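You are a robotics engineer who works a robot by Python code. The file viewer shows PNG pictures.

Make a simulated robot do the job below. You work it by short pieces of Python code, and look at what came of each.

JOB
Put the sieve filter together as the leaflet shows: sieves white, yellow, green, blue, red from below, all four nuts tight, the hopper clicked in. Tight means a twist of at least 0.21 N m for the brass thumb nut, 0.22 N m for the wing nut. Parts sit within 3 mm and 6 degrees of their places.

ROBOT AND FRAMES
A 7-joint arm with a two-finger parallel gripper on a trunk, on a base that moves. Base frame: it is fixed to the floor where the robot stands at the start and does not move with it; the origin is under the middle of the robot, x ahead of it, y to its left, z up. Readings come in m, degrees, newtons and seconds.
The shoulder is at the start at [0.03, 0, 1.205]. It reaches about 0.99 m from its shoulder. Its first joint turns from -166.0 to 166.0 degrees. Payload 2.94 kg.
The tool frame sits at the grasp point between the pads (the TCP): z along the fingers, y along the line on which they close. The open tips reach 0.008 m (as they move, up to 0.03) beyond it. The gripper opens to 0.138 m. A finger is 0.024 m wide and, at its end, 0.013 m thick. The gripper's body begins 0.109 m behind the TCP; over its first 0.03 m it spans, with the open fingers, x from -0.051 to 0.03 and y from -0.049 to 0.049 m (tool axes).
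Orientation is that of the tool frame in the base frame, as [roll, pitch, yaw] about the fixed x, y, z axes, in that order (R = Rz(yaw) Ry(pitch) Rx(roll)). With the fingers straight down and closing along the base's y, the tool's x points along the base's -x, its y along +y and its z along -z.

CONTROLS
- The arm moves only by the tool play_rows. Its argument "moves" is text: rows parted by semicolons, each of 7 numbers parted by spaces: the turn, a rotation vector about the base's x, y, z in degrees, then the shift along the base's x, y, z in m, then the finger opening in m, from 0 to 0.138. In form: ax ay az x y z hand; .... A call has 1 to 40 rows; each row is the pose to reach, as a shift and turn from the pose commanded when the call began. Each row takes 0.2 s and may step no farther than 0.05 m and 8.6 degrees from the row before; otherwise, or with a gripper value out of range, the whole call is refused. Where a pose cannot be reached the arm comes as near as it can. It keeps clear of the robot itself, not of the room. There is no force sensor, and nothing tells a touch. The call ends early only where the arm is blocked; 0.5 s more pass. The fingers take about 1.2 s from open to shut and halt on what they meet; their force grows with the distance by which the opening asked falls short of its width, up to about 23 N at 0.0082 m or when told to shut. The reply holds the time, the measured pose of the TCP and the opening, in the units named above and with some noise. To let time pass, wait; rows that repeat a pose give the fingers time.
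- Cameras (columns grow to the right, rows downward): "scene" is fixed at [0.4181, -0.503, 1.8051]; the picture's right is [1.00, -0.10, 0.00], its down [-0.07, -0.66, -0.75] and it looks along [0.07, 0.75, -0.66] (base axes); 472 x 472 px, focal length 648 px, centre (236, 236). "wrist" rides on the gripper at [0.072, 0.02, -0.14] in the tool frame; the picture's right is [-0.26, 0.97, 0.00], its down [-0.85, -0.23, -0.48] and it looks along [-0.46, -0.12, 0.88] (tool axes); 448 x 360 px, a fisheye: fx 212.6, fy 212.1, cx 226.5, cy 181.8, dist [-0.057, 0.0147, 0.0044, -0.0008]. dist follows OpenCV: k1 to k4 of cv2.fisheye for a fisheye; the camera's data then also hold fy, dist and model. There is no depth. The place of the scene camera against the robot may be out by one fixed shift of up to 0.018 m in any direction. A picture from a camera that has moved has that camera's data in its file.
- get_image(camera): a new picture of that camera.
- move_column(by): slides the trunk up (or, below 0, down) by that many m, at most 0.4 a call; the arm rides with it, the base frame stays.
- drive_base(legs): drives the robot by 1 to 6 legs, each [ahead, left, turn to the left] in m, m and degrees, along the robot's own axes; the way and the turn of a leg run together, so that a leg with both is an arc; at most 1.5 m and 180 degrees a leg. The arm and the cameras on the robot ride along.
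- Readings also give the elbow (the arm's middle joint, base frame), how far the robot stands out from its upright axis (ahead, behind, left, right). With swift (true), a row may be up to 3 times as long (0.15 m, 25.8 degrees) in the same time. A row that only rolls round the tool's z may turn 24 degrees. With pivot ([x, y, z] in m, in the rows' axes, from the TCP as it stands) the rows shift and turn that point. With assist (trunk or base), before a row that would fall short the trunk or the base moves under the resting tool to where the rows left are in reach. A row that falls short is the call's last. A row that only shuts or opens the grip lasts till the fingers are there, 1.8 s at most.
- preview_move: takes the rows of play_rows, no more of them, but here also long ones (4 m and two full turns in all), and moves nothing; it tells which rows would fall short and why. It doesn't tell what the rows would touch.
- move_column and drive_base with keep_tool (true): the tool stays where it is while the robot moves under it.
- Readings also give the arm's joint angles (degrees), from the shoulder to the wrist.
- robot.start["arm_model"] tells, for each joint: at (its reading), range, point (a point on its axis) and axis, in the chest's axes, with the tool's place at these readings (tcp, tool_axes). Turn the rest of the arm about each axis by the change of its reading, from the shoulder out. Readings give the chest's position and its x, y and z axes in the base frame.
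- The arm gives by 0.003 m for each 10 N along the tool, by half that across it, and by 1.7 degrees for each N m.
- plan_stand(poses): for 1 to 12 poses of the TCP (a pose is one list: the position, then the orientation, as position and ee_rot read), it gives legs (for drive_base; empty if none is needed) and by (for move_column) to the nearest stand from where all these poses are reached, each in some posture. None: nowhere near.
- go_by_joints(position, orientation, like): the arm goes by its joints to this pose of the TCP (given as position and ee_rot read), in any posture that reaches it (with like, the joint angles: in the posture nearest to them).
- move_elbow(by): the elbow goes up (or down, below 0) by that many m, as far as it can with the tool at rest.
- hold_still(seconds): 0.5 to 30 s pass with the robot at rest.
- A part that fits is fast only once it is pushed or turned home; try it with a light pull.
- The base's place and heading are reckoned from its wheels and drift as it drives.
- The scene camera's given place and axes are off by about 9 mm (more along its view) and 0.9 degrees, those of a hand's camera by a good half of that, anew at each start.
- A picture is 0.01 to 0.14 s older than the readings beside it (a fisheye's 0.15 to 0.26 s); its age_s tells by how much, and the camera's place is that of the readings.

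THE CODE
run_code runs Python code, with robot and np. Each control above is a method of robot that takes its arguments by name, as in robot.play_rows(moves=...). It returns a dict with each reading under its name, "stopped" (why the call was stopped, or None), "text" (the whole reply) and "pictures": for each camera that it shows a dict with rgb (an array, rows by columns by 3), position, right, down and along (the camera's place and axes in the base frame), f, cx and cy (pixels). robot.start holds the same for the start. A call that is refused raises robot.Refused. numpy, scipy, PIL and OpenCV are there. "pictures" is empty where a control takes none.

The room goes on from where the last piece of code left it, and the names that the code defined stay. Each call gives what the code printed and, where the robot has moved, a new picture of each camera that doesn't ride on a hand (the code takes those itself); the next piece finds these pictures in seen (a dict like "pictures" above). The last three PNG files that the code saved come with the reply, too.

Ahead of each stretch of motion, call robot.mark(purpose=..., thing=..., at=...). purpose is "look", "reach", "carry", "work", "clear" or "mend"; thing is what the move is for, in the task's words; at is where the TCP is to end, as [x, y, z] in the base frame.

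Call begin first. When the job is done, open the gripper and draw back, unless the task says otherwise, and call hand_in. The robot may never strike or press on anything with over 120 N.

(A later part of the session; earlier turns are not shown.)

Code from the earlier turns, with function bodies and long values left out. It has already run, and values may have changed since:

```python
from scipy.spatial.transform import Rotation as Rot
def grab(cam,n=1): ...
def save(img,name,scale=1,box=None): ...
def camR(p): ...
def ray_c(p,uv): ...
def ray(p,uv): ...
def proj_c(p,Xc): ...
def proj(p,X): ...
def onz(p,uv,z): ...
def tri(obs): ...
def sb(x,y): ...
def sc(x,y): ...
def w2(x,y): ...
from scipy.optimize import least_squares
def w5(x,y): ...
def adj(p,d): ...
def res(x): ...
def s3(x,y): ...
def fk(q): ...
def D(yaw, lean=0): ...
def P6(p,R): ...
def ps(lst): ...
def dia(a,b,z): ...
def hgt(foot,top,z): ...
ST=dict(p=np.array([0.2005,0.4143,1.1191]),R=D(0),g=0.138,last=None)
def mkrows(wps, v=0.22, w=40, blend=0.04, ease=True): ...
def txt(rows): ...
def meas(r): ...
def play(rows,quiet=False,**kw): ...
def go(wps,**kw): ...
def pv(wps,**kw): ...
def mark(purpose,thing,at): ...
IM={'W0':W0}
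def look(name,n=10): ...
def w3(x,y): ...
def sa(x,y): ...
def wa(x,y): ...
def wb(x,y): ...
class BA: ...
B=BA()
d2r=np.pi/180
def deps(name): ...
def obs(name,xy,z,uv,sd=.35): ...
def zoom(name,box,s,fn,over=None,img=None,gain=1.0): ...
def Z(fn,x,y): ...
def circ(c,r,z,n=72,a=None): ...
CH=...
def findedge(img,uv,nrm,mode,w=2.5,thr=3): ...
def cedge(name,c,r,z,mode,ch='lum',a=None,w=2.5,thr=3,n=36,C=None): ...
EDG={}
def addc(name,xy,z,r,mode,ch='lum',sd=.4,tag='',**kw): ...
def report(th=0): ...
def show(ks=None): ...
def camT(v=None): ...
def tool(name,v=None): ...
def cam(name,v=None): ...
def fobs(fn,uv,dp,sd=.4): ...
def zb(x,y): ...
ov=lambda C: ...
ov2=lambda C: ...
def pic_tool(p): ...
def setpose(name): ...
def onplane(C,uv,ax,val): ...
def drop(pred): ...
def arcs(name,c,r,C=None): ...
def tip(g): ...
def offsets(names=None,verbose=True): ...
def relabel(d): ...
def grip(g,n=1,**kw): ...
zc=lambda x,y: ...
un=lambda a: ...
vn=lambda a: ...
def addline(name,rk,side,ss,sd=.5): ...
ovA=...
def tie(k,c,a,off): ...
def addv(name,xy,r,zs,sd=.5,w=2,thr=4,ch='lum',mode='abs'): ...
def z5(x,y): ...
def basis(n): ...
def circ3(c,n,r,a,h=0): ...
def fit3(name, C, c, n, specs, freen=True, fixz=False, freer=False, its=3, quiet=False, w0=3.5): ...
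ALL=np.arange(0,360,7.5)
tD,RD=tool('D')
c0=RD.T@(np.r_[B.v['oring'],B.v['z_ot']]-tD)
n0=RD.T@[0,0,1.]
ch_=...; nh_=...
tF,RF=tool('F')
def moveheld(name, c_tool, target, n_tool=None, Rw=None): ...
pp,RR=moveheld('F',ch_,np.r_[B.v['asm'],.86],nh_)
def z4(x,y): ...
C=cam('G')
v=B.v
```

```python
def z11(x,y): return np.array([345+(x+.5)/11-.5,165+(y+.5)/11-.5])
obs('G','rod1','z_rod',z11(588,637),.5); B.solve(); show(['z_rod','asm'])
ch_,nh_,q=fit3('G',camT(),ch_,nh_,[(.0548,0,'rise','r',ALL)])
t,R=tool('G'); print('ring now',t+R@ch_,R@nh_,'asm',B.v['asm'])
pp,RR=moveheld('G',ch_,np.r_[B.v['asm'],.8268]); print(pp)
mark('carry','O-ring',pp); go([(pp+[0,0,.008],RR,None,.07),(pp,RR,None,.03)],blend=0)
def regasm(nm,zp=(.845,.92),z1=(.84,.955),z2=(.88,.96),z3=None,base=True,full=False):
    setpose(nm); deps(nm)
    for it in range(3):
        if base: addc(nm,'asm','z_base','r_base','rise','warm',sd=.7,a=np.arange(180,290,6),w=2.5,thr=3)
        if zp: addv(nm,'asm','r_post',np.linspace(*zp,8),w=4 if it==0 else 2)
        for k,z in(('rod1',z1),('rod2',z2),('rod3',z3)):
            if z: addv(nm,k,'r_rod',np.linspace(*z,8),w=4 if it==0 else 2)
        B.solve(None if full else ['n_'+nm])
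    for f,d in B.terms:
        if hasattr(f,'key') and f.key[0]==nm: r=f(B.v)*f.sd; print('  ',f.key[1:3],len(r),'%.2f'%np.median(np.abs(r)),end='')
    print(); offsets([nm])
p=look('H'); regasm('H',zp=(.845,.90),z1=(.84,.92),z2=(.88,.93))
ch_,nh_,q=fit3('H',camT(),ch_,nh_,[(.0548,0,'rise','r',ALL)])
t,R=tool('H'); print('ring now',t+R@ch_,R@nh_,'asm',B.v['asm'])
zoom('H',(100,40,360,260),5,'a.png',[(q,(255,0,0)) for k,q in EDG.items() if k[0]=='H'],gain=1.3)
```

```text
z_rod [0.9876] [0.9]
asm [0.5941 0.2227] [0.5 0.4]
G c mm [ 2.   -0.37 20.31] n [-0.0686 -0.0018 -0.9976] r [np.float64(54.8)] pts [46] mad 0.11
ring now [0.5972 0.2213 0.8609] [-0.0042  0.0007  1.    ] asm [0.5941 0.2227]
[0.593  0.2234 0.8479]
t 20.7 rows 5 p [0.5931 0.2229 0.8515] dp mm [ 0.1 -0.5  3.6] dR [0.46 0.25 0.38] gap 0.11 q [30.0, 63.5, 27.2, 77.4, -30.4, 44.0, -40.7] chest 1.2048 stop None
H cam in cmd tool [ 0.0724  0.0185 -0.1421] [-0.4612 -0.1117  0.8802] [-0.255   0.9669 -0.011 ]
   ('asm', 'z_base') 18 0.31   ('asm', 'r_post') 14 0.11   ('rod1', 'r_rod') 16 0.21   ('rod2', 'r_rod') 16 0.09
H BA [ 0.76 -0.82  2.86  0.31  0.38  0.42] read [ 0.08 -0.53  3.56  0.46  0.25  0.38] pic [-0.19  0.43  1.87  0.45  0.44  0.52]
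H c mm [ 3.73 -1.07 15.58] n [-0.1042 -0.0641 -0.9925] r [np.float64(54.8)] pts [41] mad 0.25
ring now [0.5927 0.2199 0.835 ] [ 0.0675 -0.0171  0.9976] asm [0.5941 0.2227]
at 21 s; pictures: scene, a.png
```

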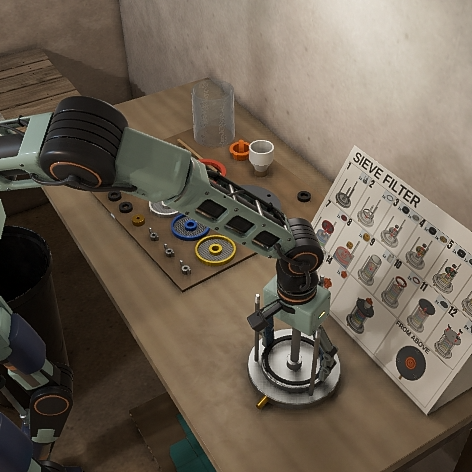

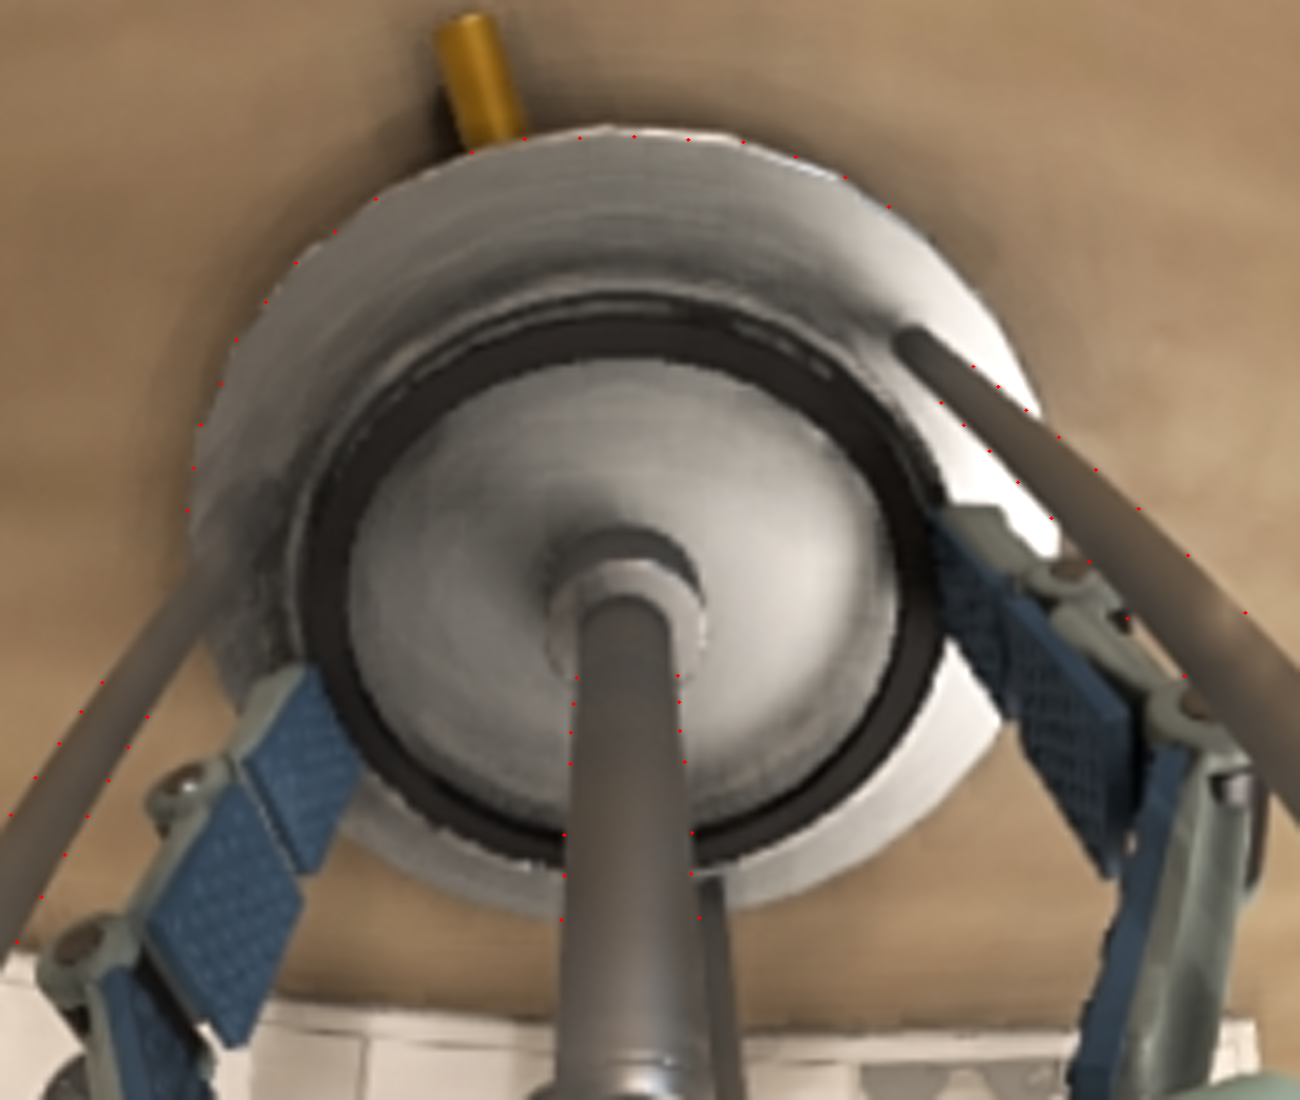

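```python
c1,n1,q=fit3('G',camT(),[.002,-.0004,.0203],[-.0686,-.0018,-.9976],[(.0548,0,'rise','r',ALL)])
e1,e2,_=basis(n1)
inn=np.r_[np.arange(-75,76,5.)]
for nm in 'FGH': c2,n2,q=fit3(nm,camT(),c1,n1,[(.0468,0,'fall','r',inn)],freen=False,fixz=True,freer=True)
t,R=tool('H'); print('ring now',t+R@c1,R@n1,'asm',B.v['asm'],t)
IM['S1']=grab('scene',6); IM['S1']['stand']=1
zoom('S1',(235,250,350,410),9,'a.png',gain=1.4)
zoom('H',(0,0,448,360),3,'b.png',gain=1.3)
C=cam('H');zoom('H',(140,80,310,225),8,'c.png',[proj(camT(),circ3(c1,n1,.0548,ALL)),(proj(C,circ(B.v['asm'],.0565,.8222)),(255,255,0)),(proj(C,circ(B.v['asm'],.0595,.8222)),(255,0,0))],gain=1.8)
```

```text
G c mm [ 2.   -0.37 20.31] n [-0.0686 -0.0018 -0.9976] r [np.float64(54.8)] pts [46] mad 0.11
F c mm [ 1.32 -0.35 20.35] n [-0.0686 -0.0018 -0.9976] r [np.float64(48.34)] pts [31] mad 0.13
G c mm [ 1.15 -0.32 20.36] n [-0.0686 -0.0018 -0.9976] r [np.float64(48.44)] pts [30] mad 0.17
H c mm [ 1.3  -0.34 20.35] n [-0.0686 -0.0018 -0.9976] r [np.float64(48.28)] pts [31] mad 0.13
ring now [0.5937 0.2219 0.8304] [-0.0022  0.0005  1.    ] asm [0.5941 0.2227] [0.5938 0.2226 0.8508]
at 21 s; pictures: a.png, b.png, c.png
```

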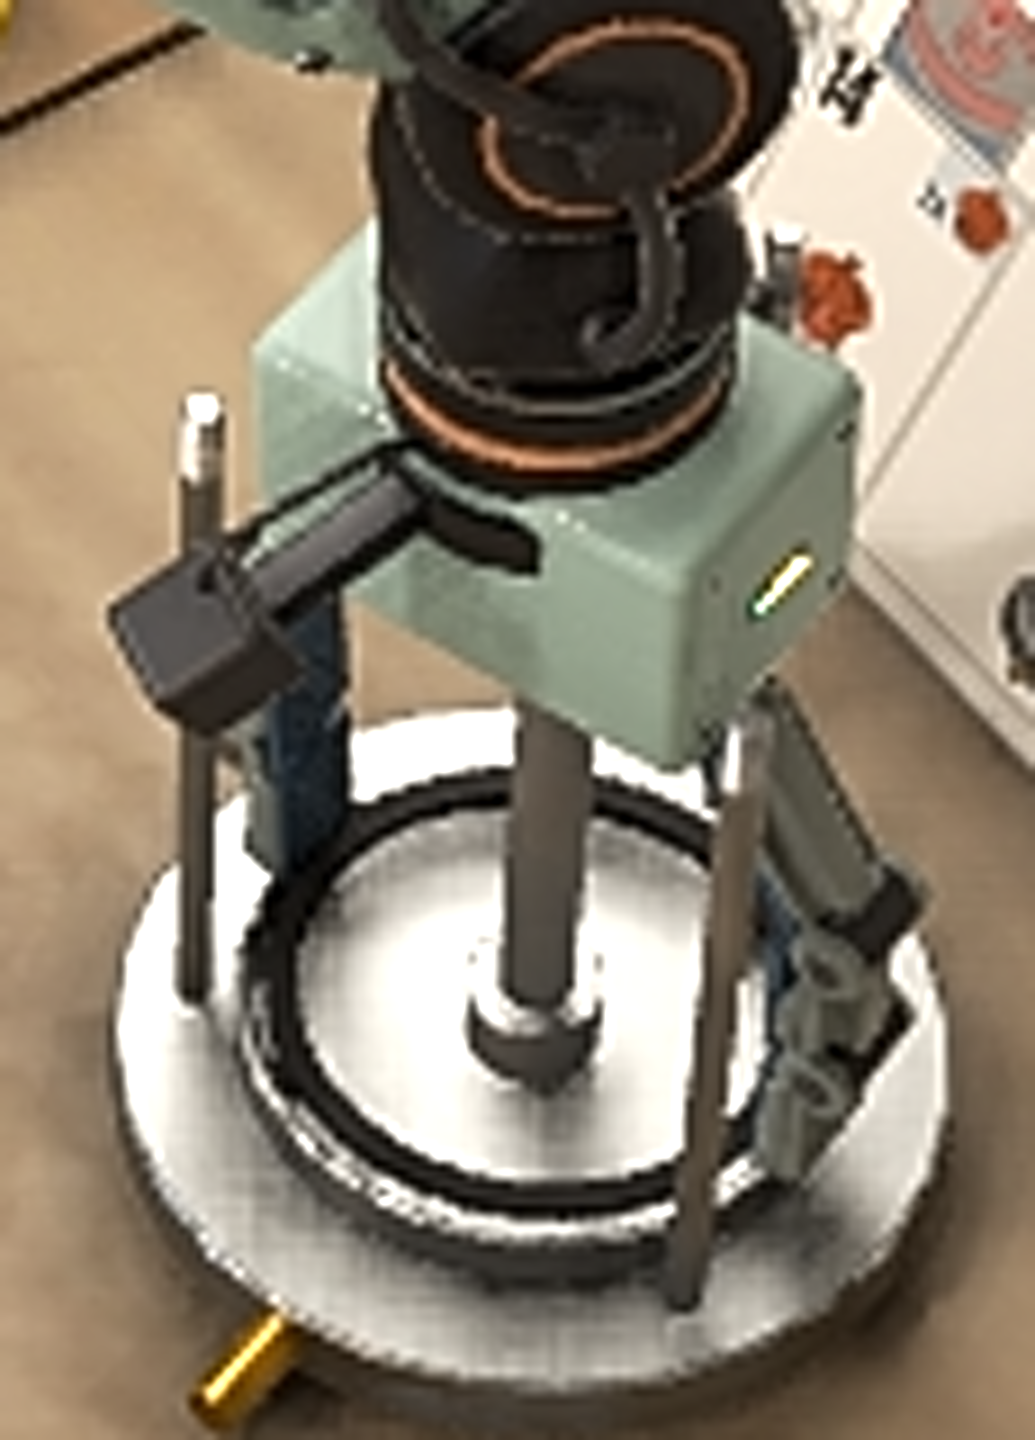

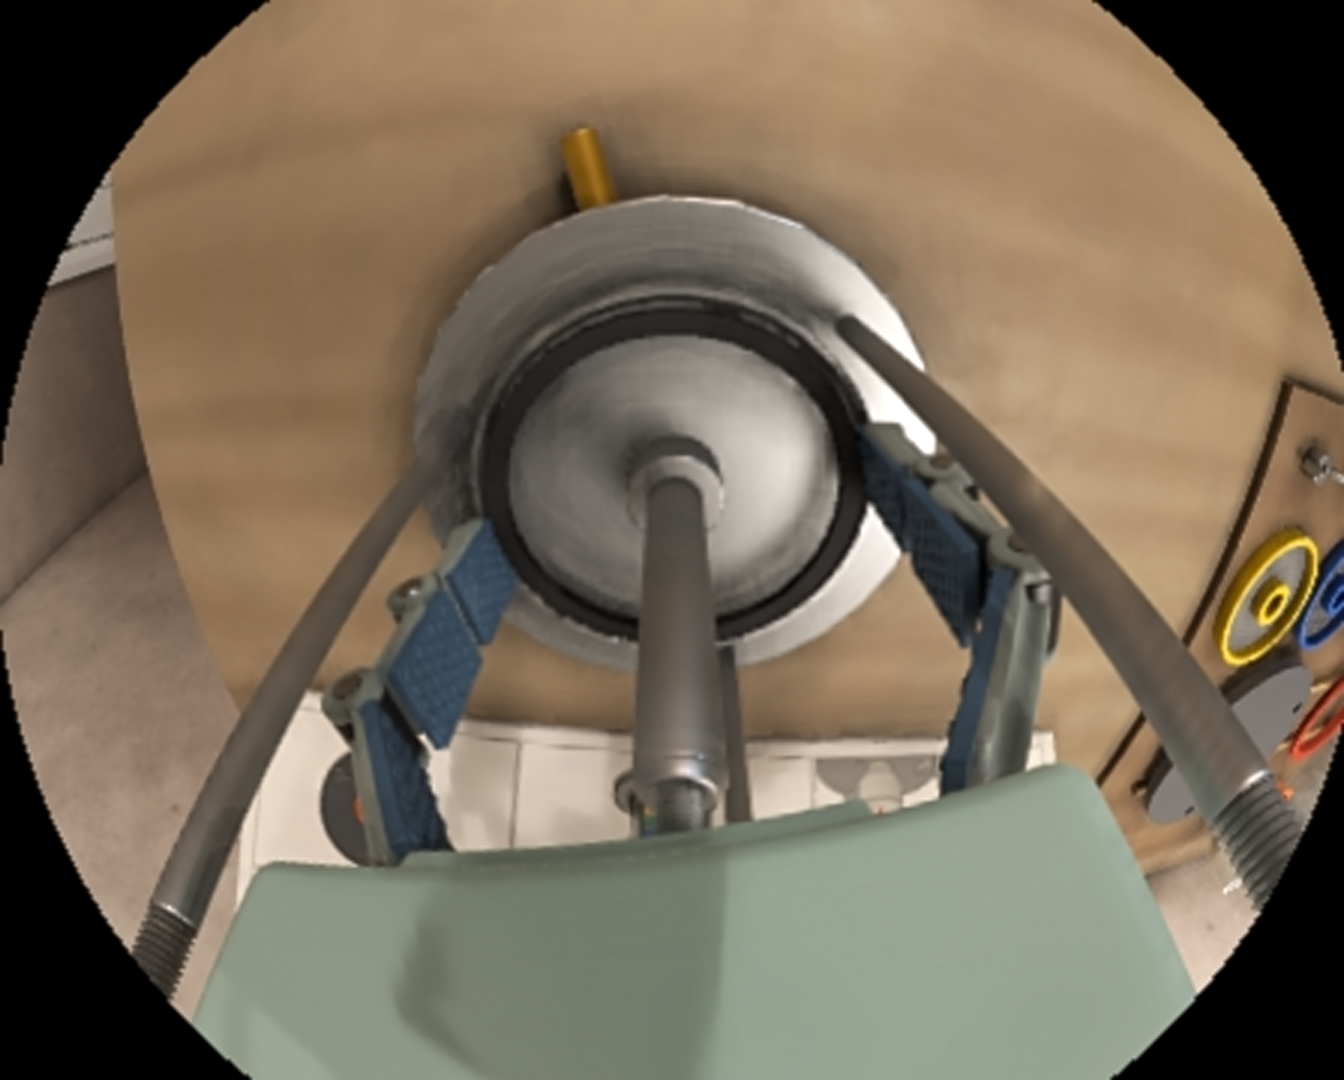

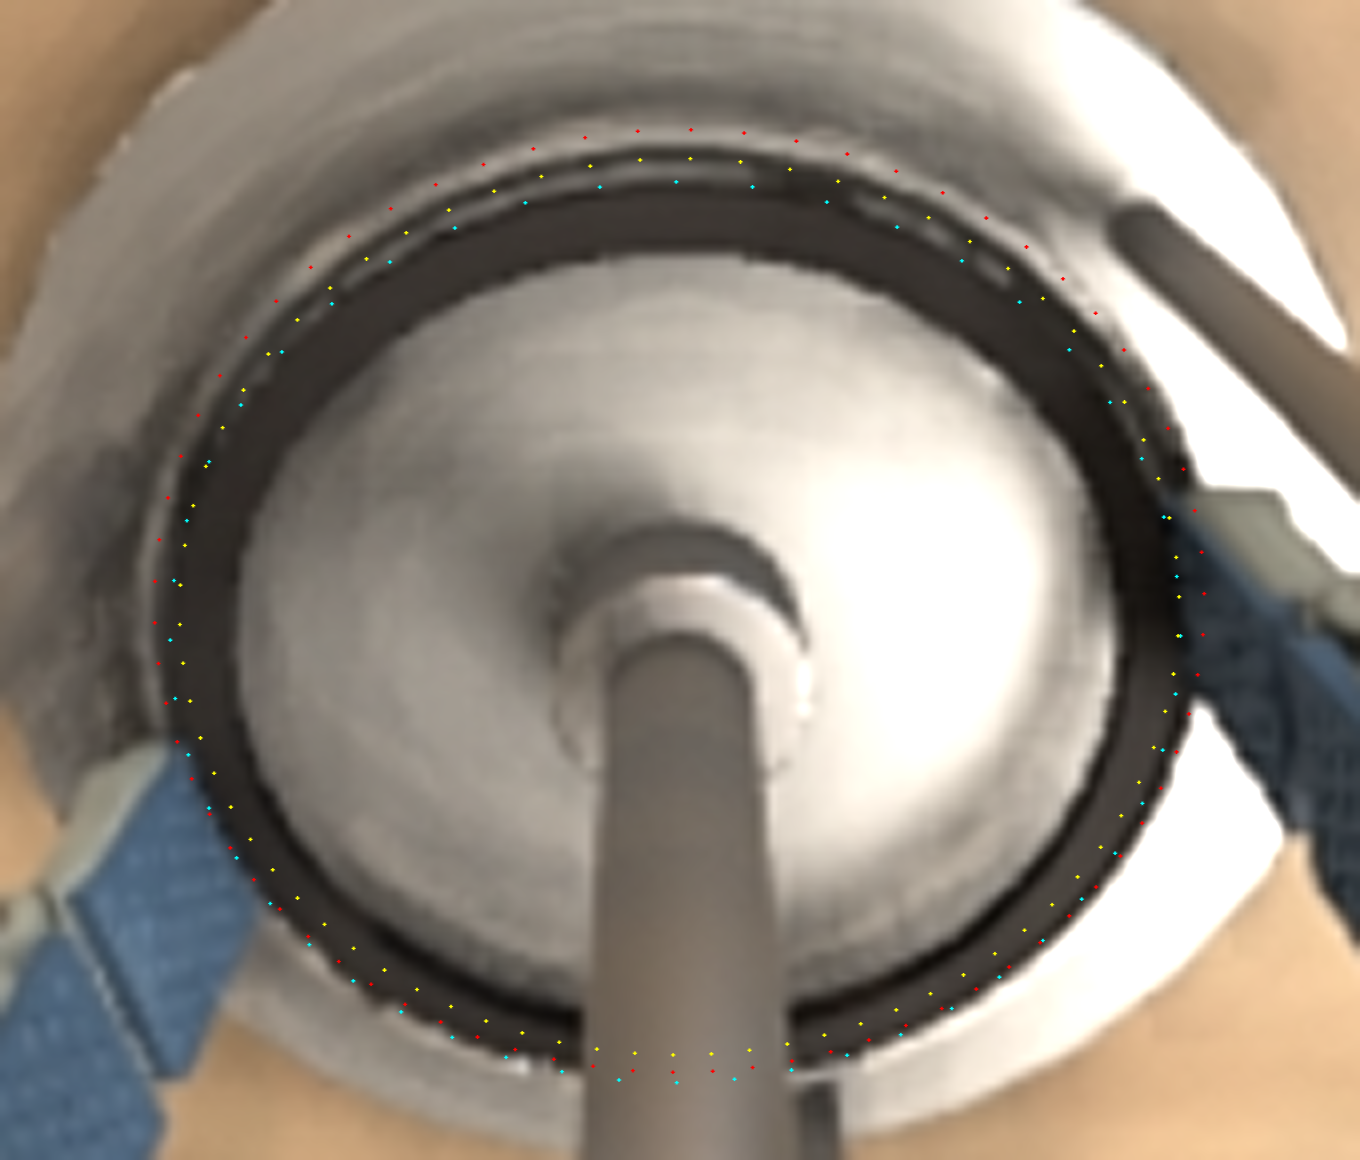

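```python
mark('clear','O-ring',ST['p']); grip(.121)
p=look('I'); regasm('I',zp=(.845,.90),z1=(.84,.92),z2=(.88,.93))
C=cam('I');zoom('I',(130,70,320,235),7,'c.png',[proj(C,circ(B.v['asm'],.048,B.v['z_base']+.004))],gain=1.8)
```

```text
t 21.5 rows 1 p [0.5933 0.2232 0.8469] dp mm [ 0.3 -0.2 -1. ] dR [ 0.18 -0.04  0.45] gap 0.1212 q [30.0, 63.4, 27.0, 78.1, -30.7, 42.9, -40.5] chest 1.2044 stop None
I cam in cmd tool [ 0.073   0.0192 -0.1399] [-0.4652 -0.1201  0.877 ] [-0.2544  0.9671 -0.0024]
   ('asm', 'z_base') 17 0.27   ('asm', 'r_post') 14 0.17   ('rod1', 'r_rod') 16 0.15   ('rod2', 'r_rod') 16 0.10
I BA [ 0.63 -0.49 -0.41  0.19 -0.04  0.43] read [ 0.28 -0.23 -1.04  0.18 -0.04  0.45] pic [ 0.39  0.01  0.24  0.22 -0.15  0.52]
at 22 s; pictures: scene, c.png
```

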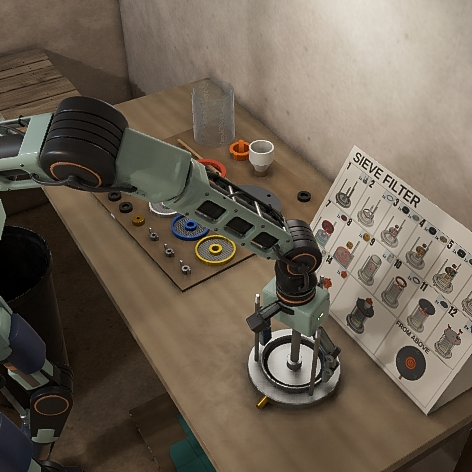

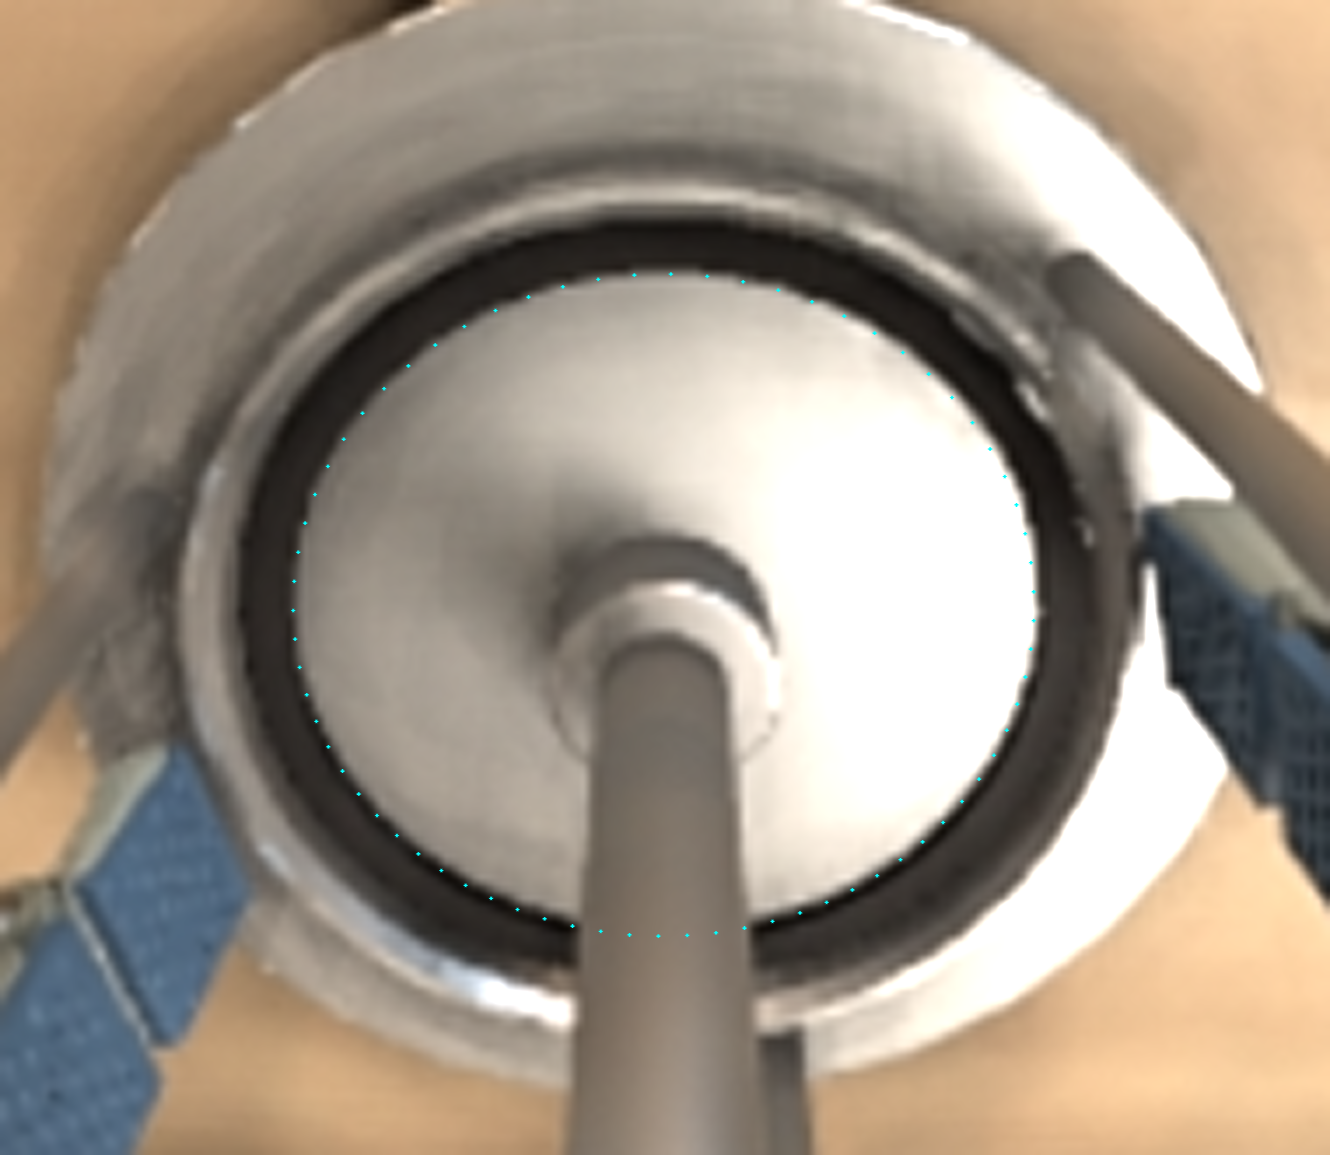

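```python
B.var('r_wall',.0595);B.var('z_wall',.824)
for it in range(3):
    addc('I','asm','z_wall','r_wall','ridge','lum',sd=.8,a=np.r_[np.arange(170,305,8),np.arange(335,395,8),np.arange(60,90,8)],w=2.5,thr=2)
    addc('A','asm','z_wall','r_wall','ridge','lum',sd=.8,n=36,w=2,thr=2); addc('S0','asm','z_wall','r_wall','ridge','lum',sd=.8,a=np.arange(180,280,8),w=2,thr=2)
    B.solve()
show(['r_wall','z_wall','z_base','z_rim','z_hub','z_sp','z_tray','white','r_rim'])
def tipe(g): return tip(g)+.0036
relabel([0.5,0,0,0.2,0.15,0.35])
Rs_=D(77); pre=np.r_[B.v['white'],.90]
top=np.r_[ST['p'][:2],1.035]
wp=[(top,None,None,.2),([.53,.36,1.04],D(54),.115),([.41,.64,.97],D(72),.104),(pre,Rs_,.102)]
rows=mkrows(wp,blend=[.012,.08,.05],v=.24)
for p_,R_,g_ in rows[:9]: print(p_,g_)
if pv(wp,blend=[.012,.08,.05]):
    mark('clear','O-ring',top); play(rows[:5],quiet=True) if False else None
```

```text
r_wall [0.0594] [0.2]
z_wall [0.8256] [1.]
z_base [0.8134] [1.]
z_rim [0.8154] [0.8]
z_hub [0.8172] [0.9]
z_sp [0.8138] [1.4]
z_tray [0.8002] [1.4]
white [0.3772 0.718 ] [0.4 0.4]
r_rim [0.042] [0.1]
[0.5935 0.2234 0.8673] 0.121
[0.5935 0.2234 0.906 ] 0.121
[0.5935 0.2234 0.9448] 0.121
[0.5935 0.2234 0.9835] 0.121
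[0.5935 0.2234 1.0222] 0.121
[0.5784 0.256  1.0362] 0.1195690401573037
[0.5588 0.2981 1.0377] 0.11771875241822964
[0.5395 0.3404 1.0368] 0.11588800808938181
[0.5206 0.3826 1.0321] 0.11413532645353298
19 every row is in reach
at 22 s; pictures: scene
```

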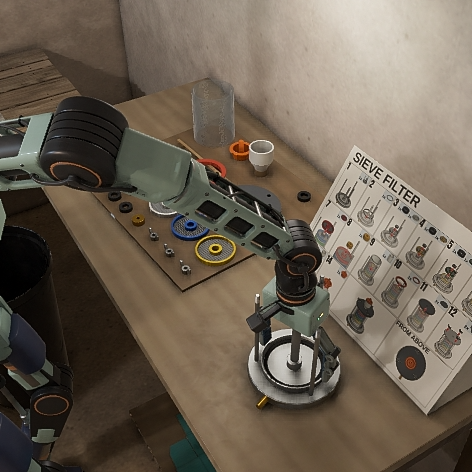

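```python
top=np.r_[ST['p'][:2],1.035]
mark('clear','O-ring',top); go([(top,None,None,.22)])
wp=[([.53,.36,1.04],D(54),.115),([.41,.64,.97],D(72),.104),(pre,Rs_,.102)]
mark('reach','white sieve',pre); go(wp,blend=.08,v=.24)
RCH={'yellow':'g','blue':'blu','white':'b','red':'red','green':'grn'}
def regtray(nm,ks,full=False,extra=()):
    setpose(nm); deps(nm)
    for it in range(2):
        for k in ks: addc(nm,k,'z_rim','r_rim','ridge',RCH[k],sd=.6,n=24,w=3.5 if it==0 else 2)
        for e in extra: addc(nm,*e,sd=.7,n=24,w=3 if it==0 else 2)
        B.solve(None if full else ['n_'+nm]+list(ks))
    for f,d in B.terms:
        if hasattr(f,'key') and f.key[0]==nm: r=f(B.v)*f.sd; print('  ',f.key[1:3],len(r),'%.2f'%np.median(np.abs(r)),end='')
    print(); offsets([nm])
p=look('J'); regtray('J',['white','blue','red','yellow'],True,[('gasket','z_ga','r_ga','fall','red')])
show(['he','white','z_rim','r_rim','z_hub'])
C=cam('J'); v=B.v
zoom('J',(0,0,448,300),3,'a.png'); zoom('J',(170,90,285,195),10,'b.png',[proj(C,circ(v['white'],r_,z_)) for r_,z_ in[(.044,v['z_rim']),(.04,v['z_rim']),(.014,v['z_hub']),(.009,v['z_hub'])]],gain=1.)
```

```text
t 23.2 rows 6 p [0.5921 0.2234 1.0357] dp mm [-1.4 -0.   0.7] dR [ 0.05 -0.11 -0.09] gap 0.1212 q [34.3, 46.7, 34.5, 77.3, -24.3, 61.0, -43.4] chest 1.2043 stop None
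t 26.3 rows 13 p [0.3784 0.719  0.8991] dp mm [ 1.2  1.  -0.9] dR [-0.19 -0.37 -0.3 ] gap 0.1032 q [-20.9, 52.3, 33.8, 95.5, -39.4, 44.5, -3.1] chest 1.2045 stop None
J cam in cmd tool [ 0.0697  0.021  -0.1395] [-0.457  -0.1325  0.8795] [-0.2675  0.9636  0.0062]
   ('white', 'z_rim') 24 0.34   ('blue', 'z_rim') 24 0.12   ('red', 'z_rim') 14 0.18   ('yellow', 'z_rim') 24 0.12   ('gasket', 'z_ga') 24 0.14
J BA [ 0.83  1.72 -1.01 -0.28 -0.29 -0.27] read [ 1.18  0.97 -0.9  -0.19 -0.37 -0.3 ] pic [ 0.93  2.15 -0.57 -0.21 -0.27 -0.27]
he [ 0.0006  0.0001 -0.0039 -0.0016  0.0049 -0.0066] [0.3 0.2 0.7 1.  1.  0.7]
white [0.3772 0.7178] [0.4 0.4]
z_rim [0.8154] [0.8]
r_rim [0.0421] [0.1]
z_hub [0.8172] [0.9]
at 26 s; pictures: scene, a.png, b.png
```

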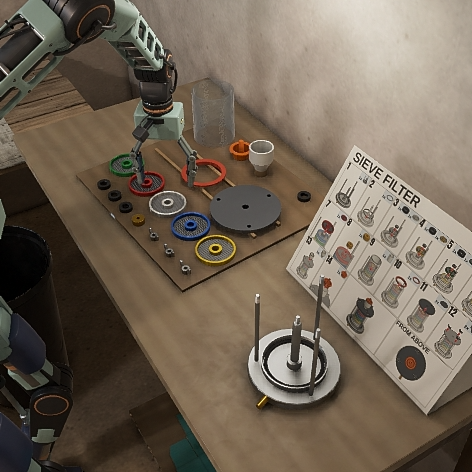

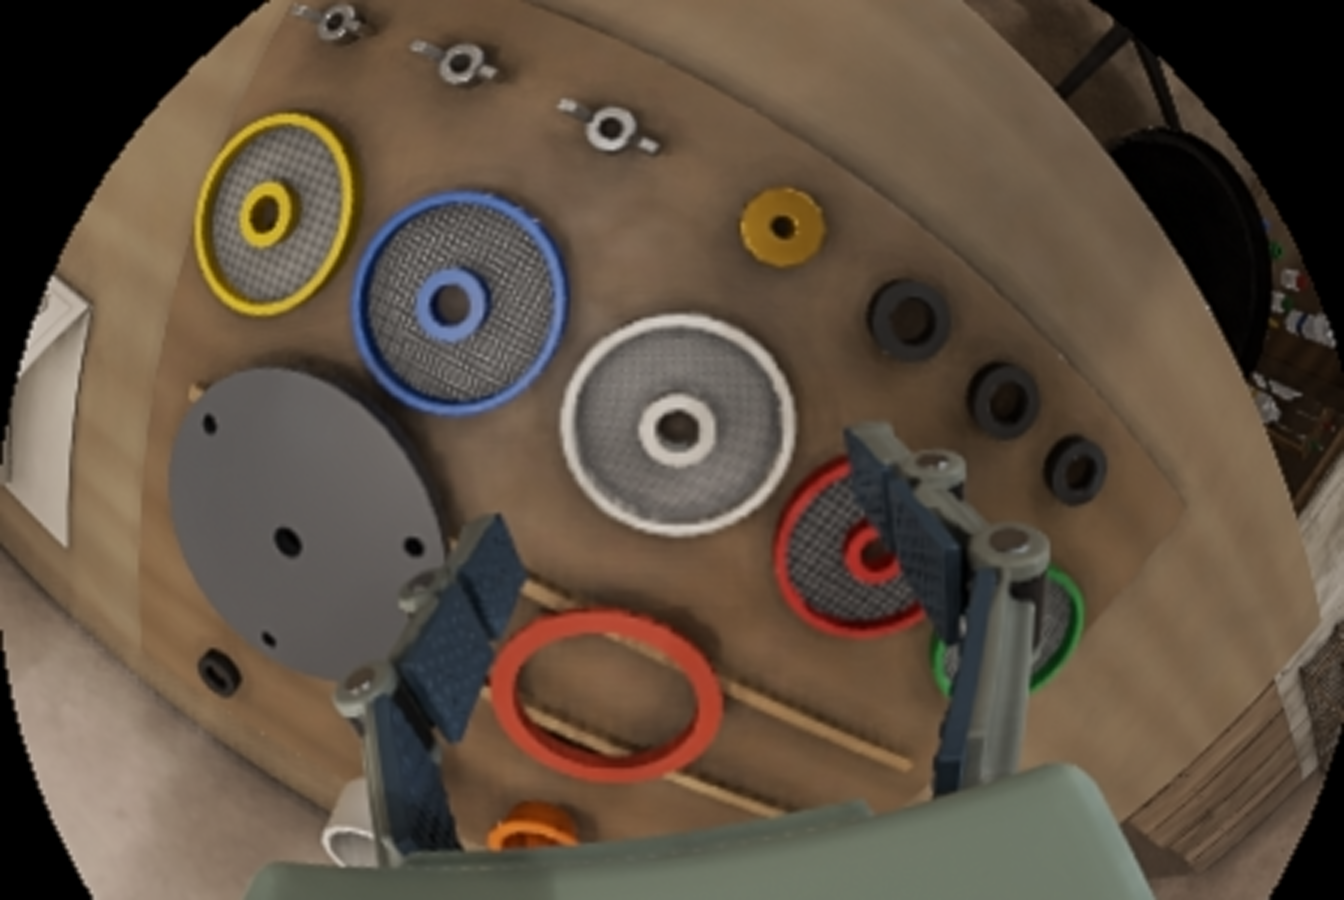

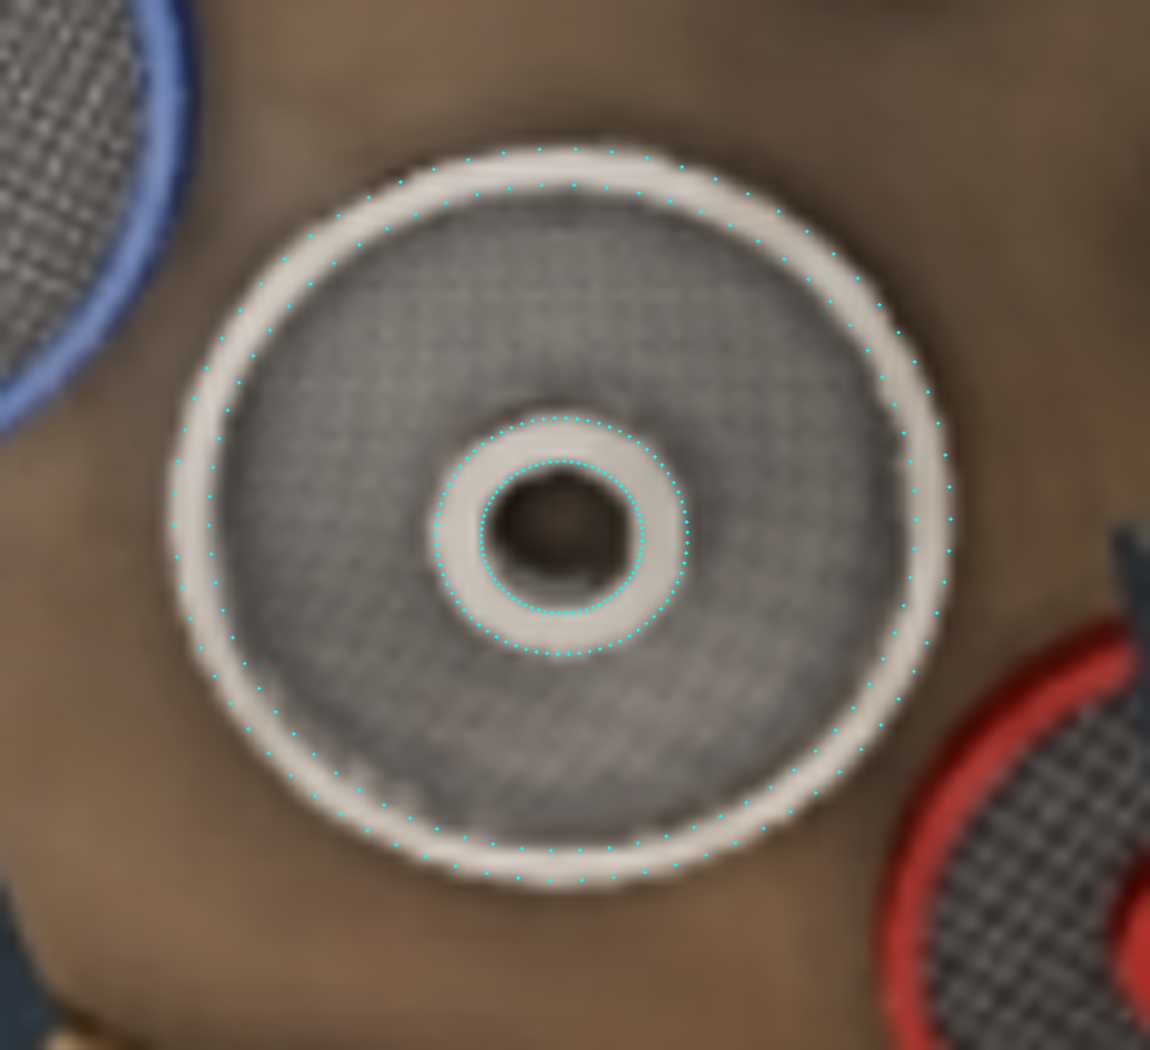

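```python
B.var('r_ro',.0447);B.var('z_foot',.803);B.var('r_spo',.0158);B.var('r_br',.015)
for it in range(2):
    for nm,k,ch in[('S0','yellow','yel'),('S0','blue','blu'),('A','yellow','yel'),('A','blue','blu'),('B','red','red'),('J','red','red'),('J','yellow','yel'),('J','blue','blu'),('E','green','grn')]:
        far,near=arcs(nm,B.v[k],.0447)
        if nm=='J' and k=='red': far=[]
        if len(far): addc(nm,k,'z_rim','r_ro','fall',ch,sd=.8,a=far[::2],w=2)
        if len(near)>4 and nm in('S0','A','B'): addc(nm,k,'z_foot','r_ro','fall',ch,sd=.8,a=near[2:-2],w=2)
    for nm,k,ch in[('J','white','b'),('J','yellow','g'),('J','blue','blu'),('B','yellow','g'),('B','white','b'),('E','green','grn'),('C','green','grn'),('C','red','red'),('A','yellow','g')]: addc(nm,k,'z_hub','r_hubm','ridge',ch,sd=.6,n=12,w=2)
    for k in('sp1','sp2','sp3'):
        far,near=arcs('J',B.v[k],.0158); addc('J',k,'z_sp','r_spo','rise','r',sd=.6,a=far[::2],w=3)
        if len(near)>4: addc('J',k,'z_foot','r_spo','rise','r',sd=.8,a=near[2:-2:2],w=3)
    far,near=arcs('J',B.v['brass'],.015); addc('J','brass','z_brass','r_br','fall','yel',sd=.6,a=far[::2],w=3)
    B.solve()
show(['z_rim','r_ro','z_foot','z_hub','r_hubm','z_sp','r_spo','sp1','sp2','sp3','brass','z_brass','r_br','white'])
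C=cam('J'); v=B.v
zoom('J',(235,45,385,180),8,'a.png',[(q,(0,255,255)) for k,q in EDG.items() if k[0]=='J'],gain=1.8)
zoom('J',(90,0,230,70),10,'b.png',gain=1.5)
```

```text
z_rim [0.8154] [0.8]
r_ro [0.0445] [0.2]
z_foot [0.8104] [0.9]
z_hub [0.8174] [0.8]
r_hubm [0.0106] [0.1]
z_sp [0.8153] [1.]
r_spo [0.0168] [0.2]
sp1 [0.2235 0.8128] [0.6 0.7]
sp2 [0.2513 0.7654] [0.5 0.6]
sp3 [0.2786 0.7179] [0.5 0.5]
brass [0.3085 0.6662] [0.5 0.4]
z_brass [0.8186] [1.2]
r_br [0.0145] [0.3]
white [0.3772 0.7178] [0.4 0.4]
at 26 s; pictures: a.png, b.png
```

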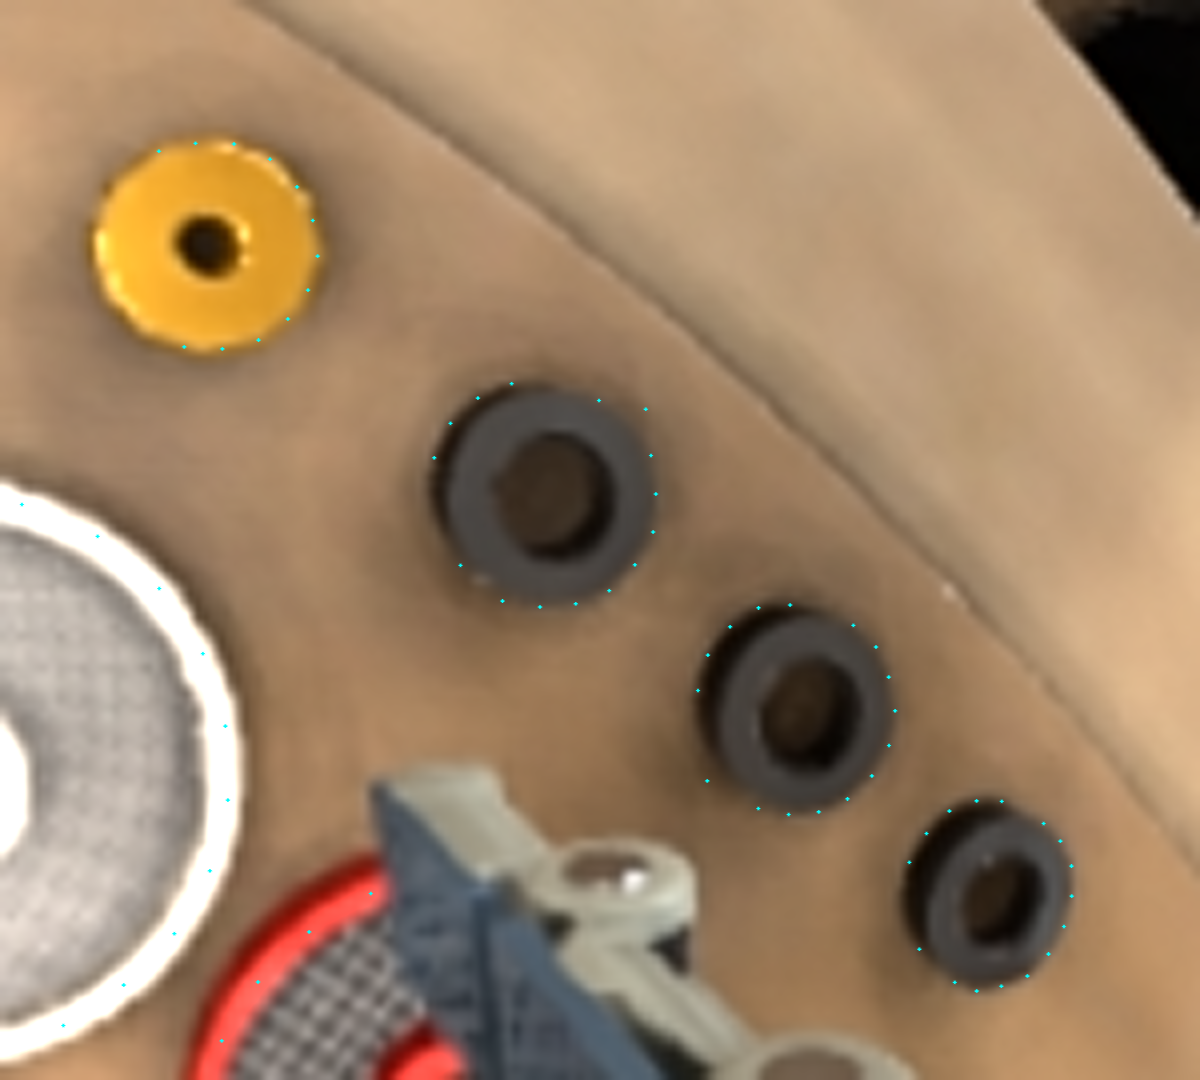

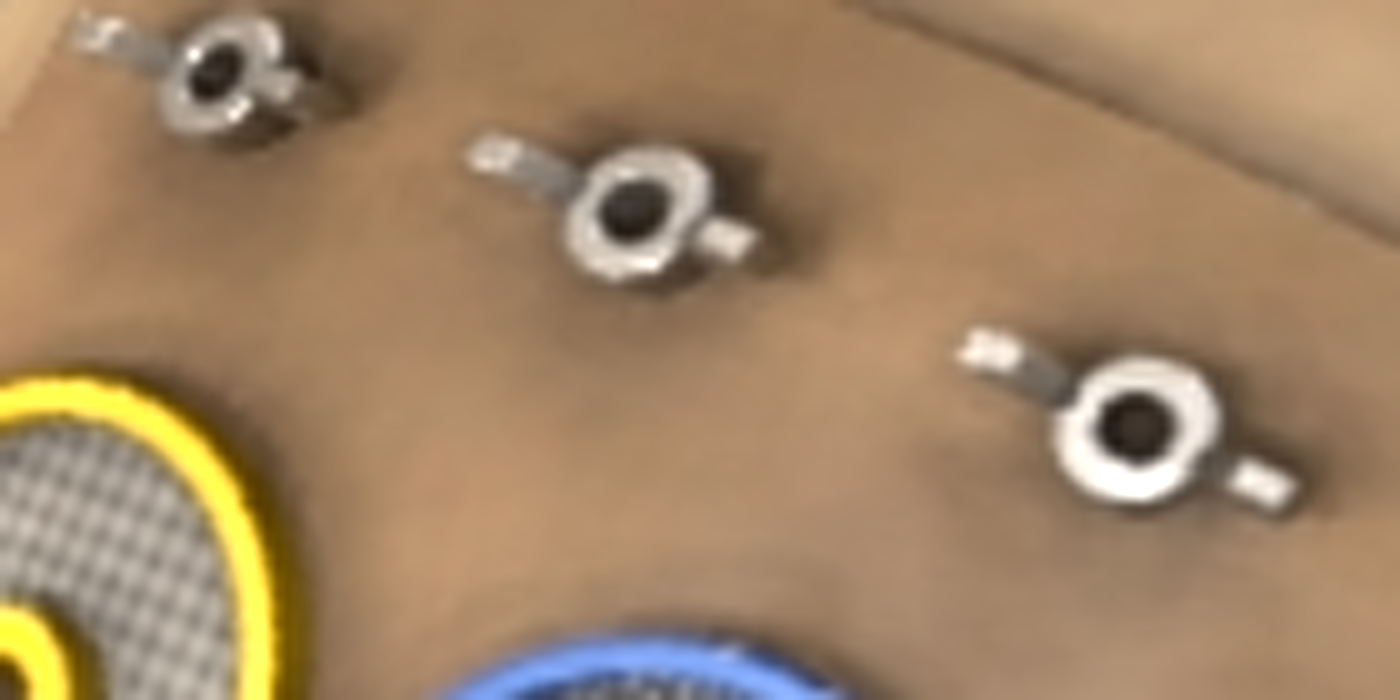

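```python
drop(lambda t:'z_foot' in t[1]); B.v.pop('z_foot'); 
for it in range(2):
    addc('G','yellow','z_rim','r_rim','ridge','g',sd=.6,n=24,w=3); addc('I','yellow','z_rim','r_rim','ridge','g',sd=.6,n=24,w=3); B.solve()
v=B.v; show(['z_rim','z_sp','r_spo','z_hub','he'])
for nm,fn,box,s in[('G','a.png',(392,160,448,215),18),('S0','b.png',(130,205,240,280),12)]:
    C=cam(nm); ov=[(proj(C,circ(v[k],.0445,z_,48)),col) for k in('yellow','blue') for z_,col in[(.803,(0,255,255)),(.8154,(255,0,0))]]
    zoom(nm,box,s,fn,ov,gain=1.6)
C=cam('J'); zoom('J',(280,85,380,175),11,'c.png',[(proj(C,circ(v[k],.016,z_,36)),col) for k in('sp1','sp2','sp3') for z_,col in[(.803,(0,255,255)),(v['z_sp'],(255,0,0))]],gain=2)
```

```text
z_rim [0.8155] [0.8]
z_sp [0.8142] [1.]
r_spo [0.0164] [0.3]
z_hub [0.8175] [0.8]
he [ 0.0006  0.0002 -0.0039 -0.0015  0.0043 -0.0064] [0.3 0.2 0.7 1.  0.9 0.6]
at 26 s; pictures: a.png, b.png, c.png
```

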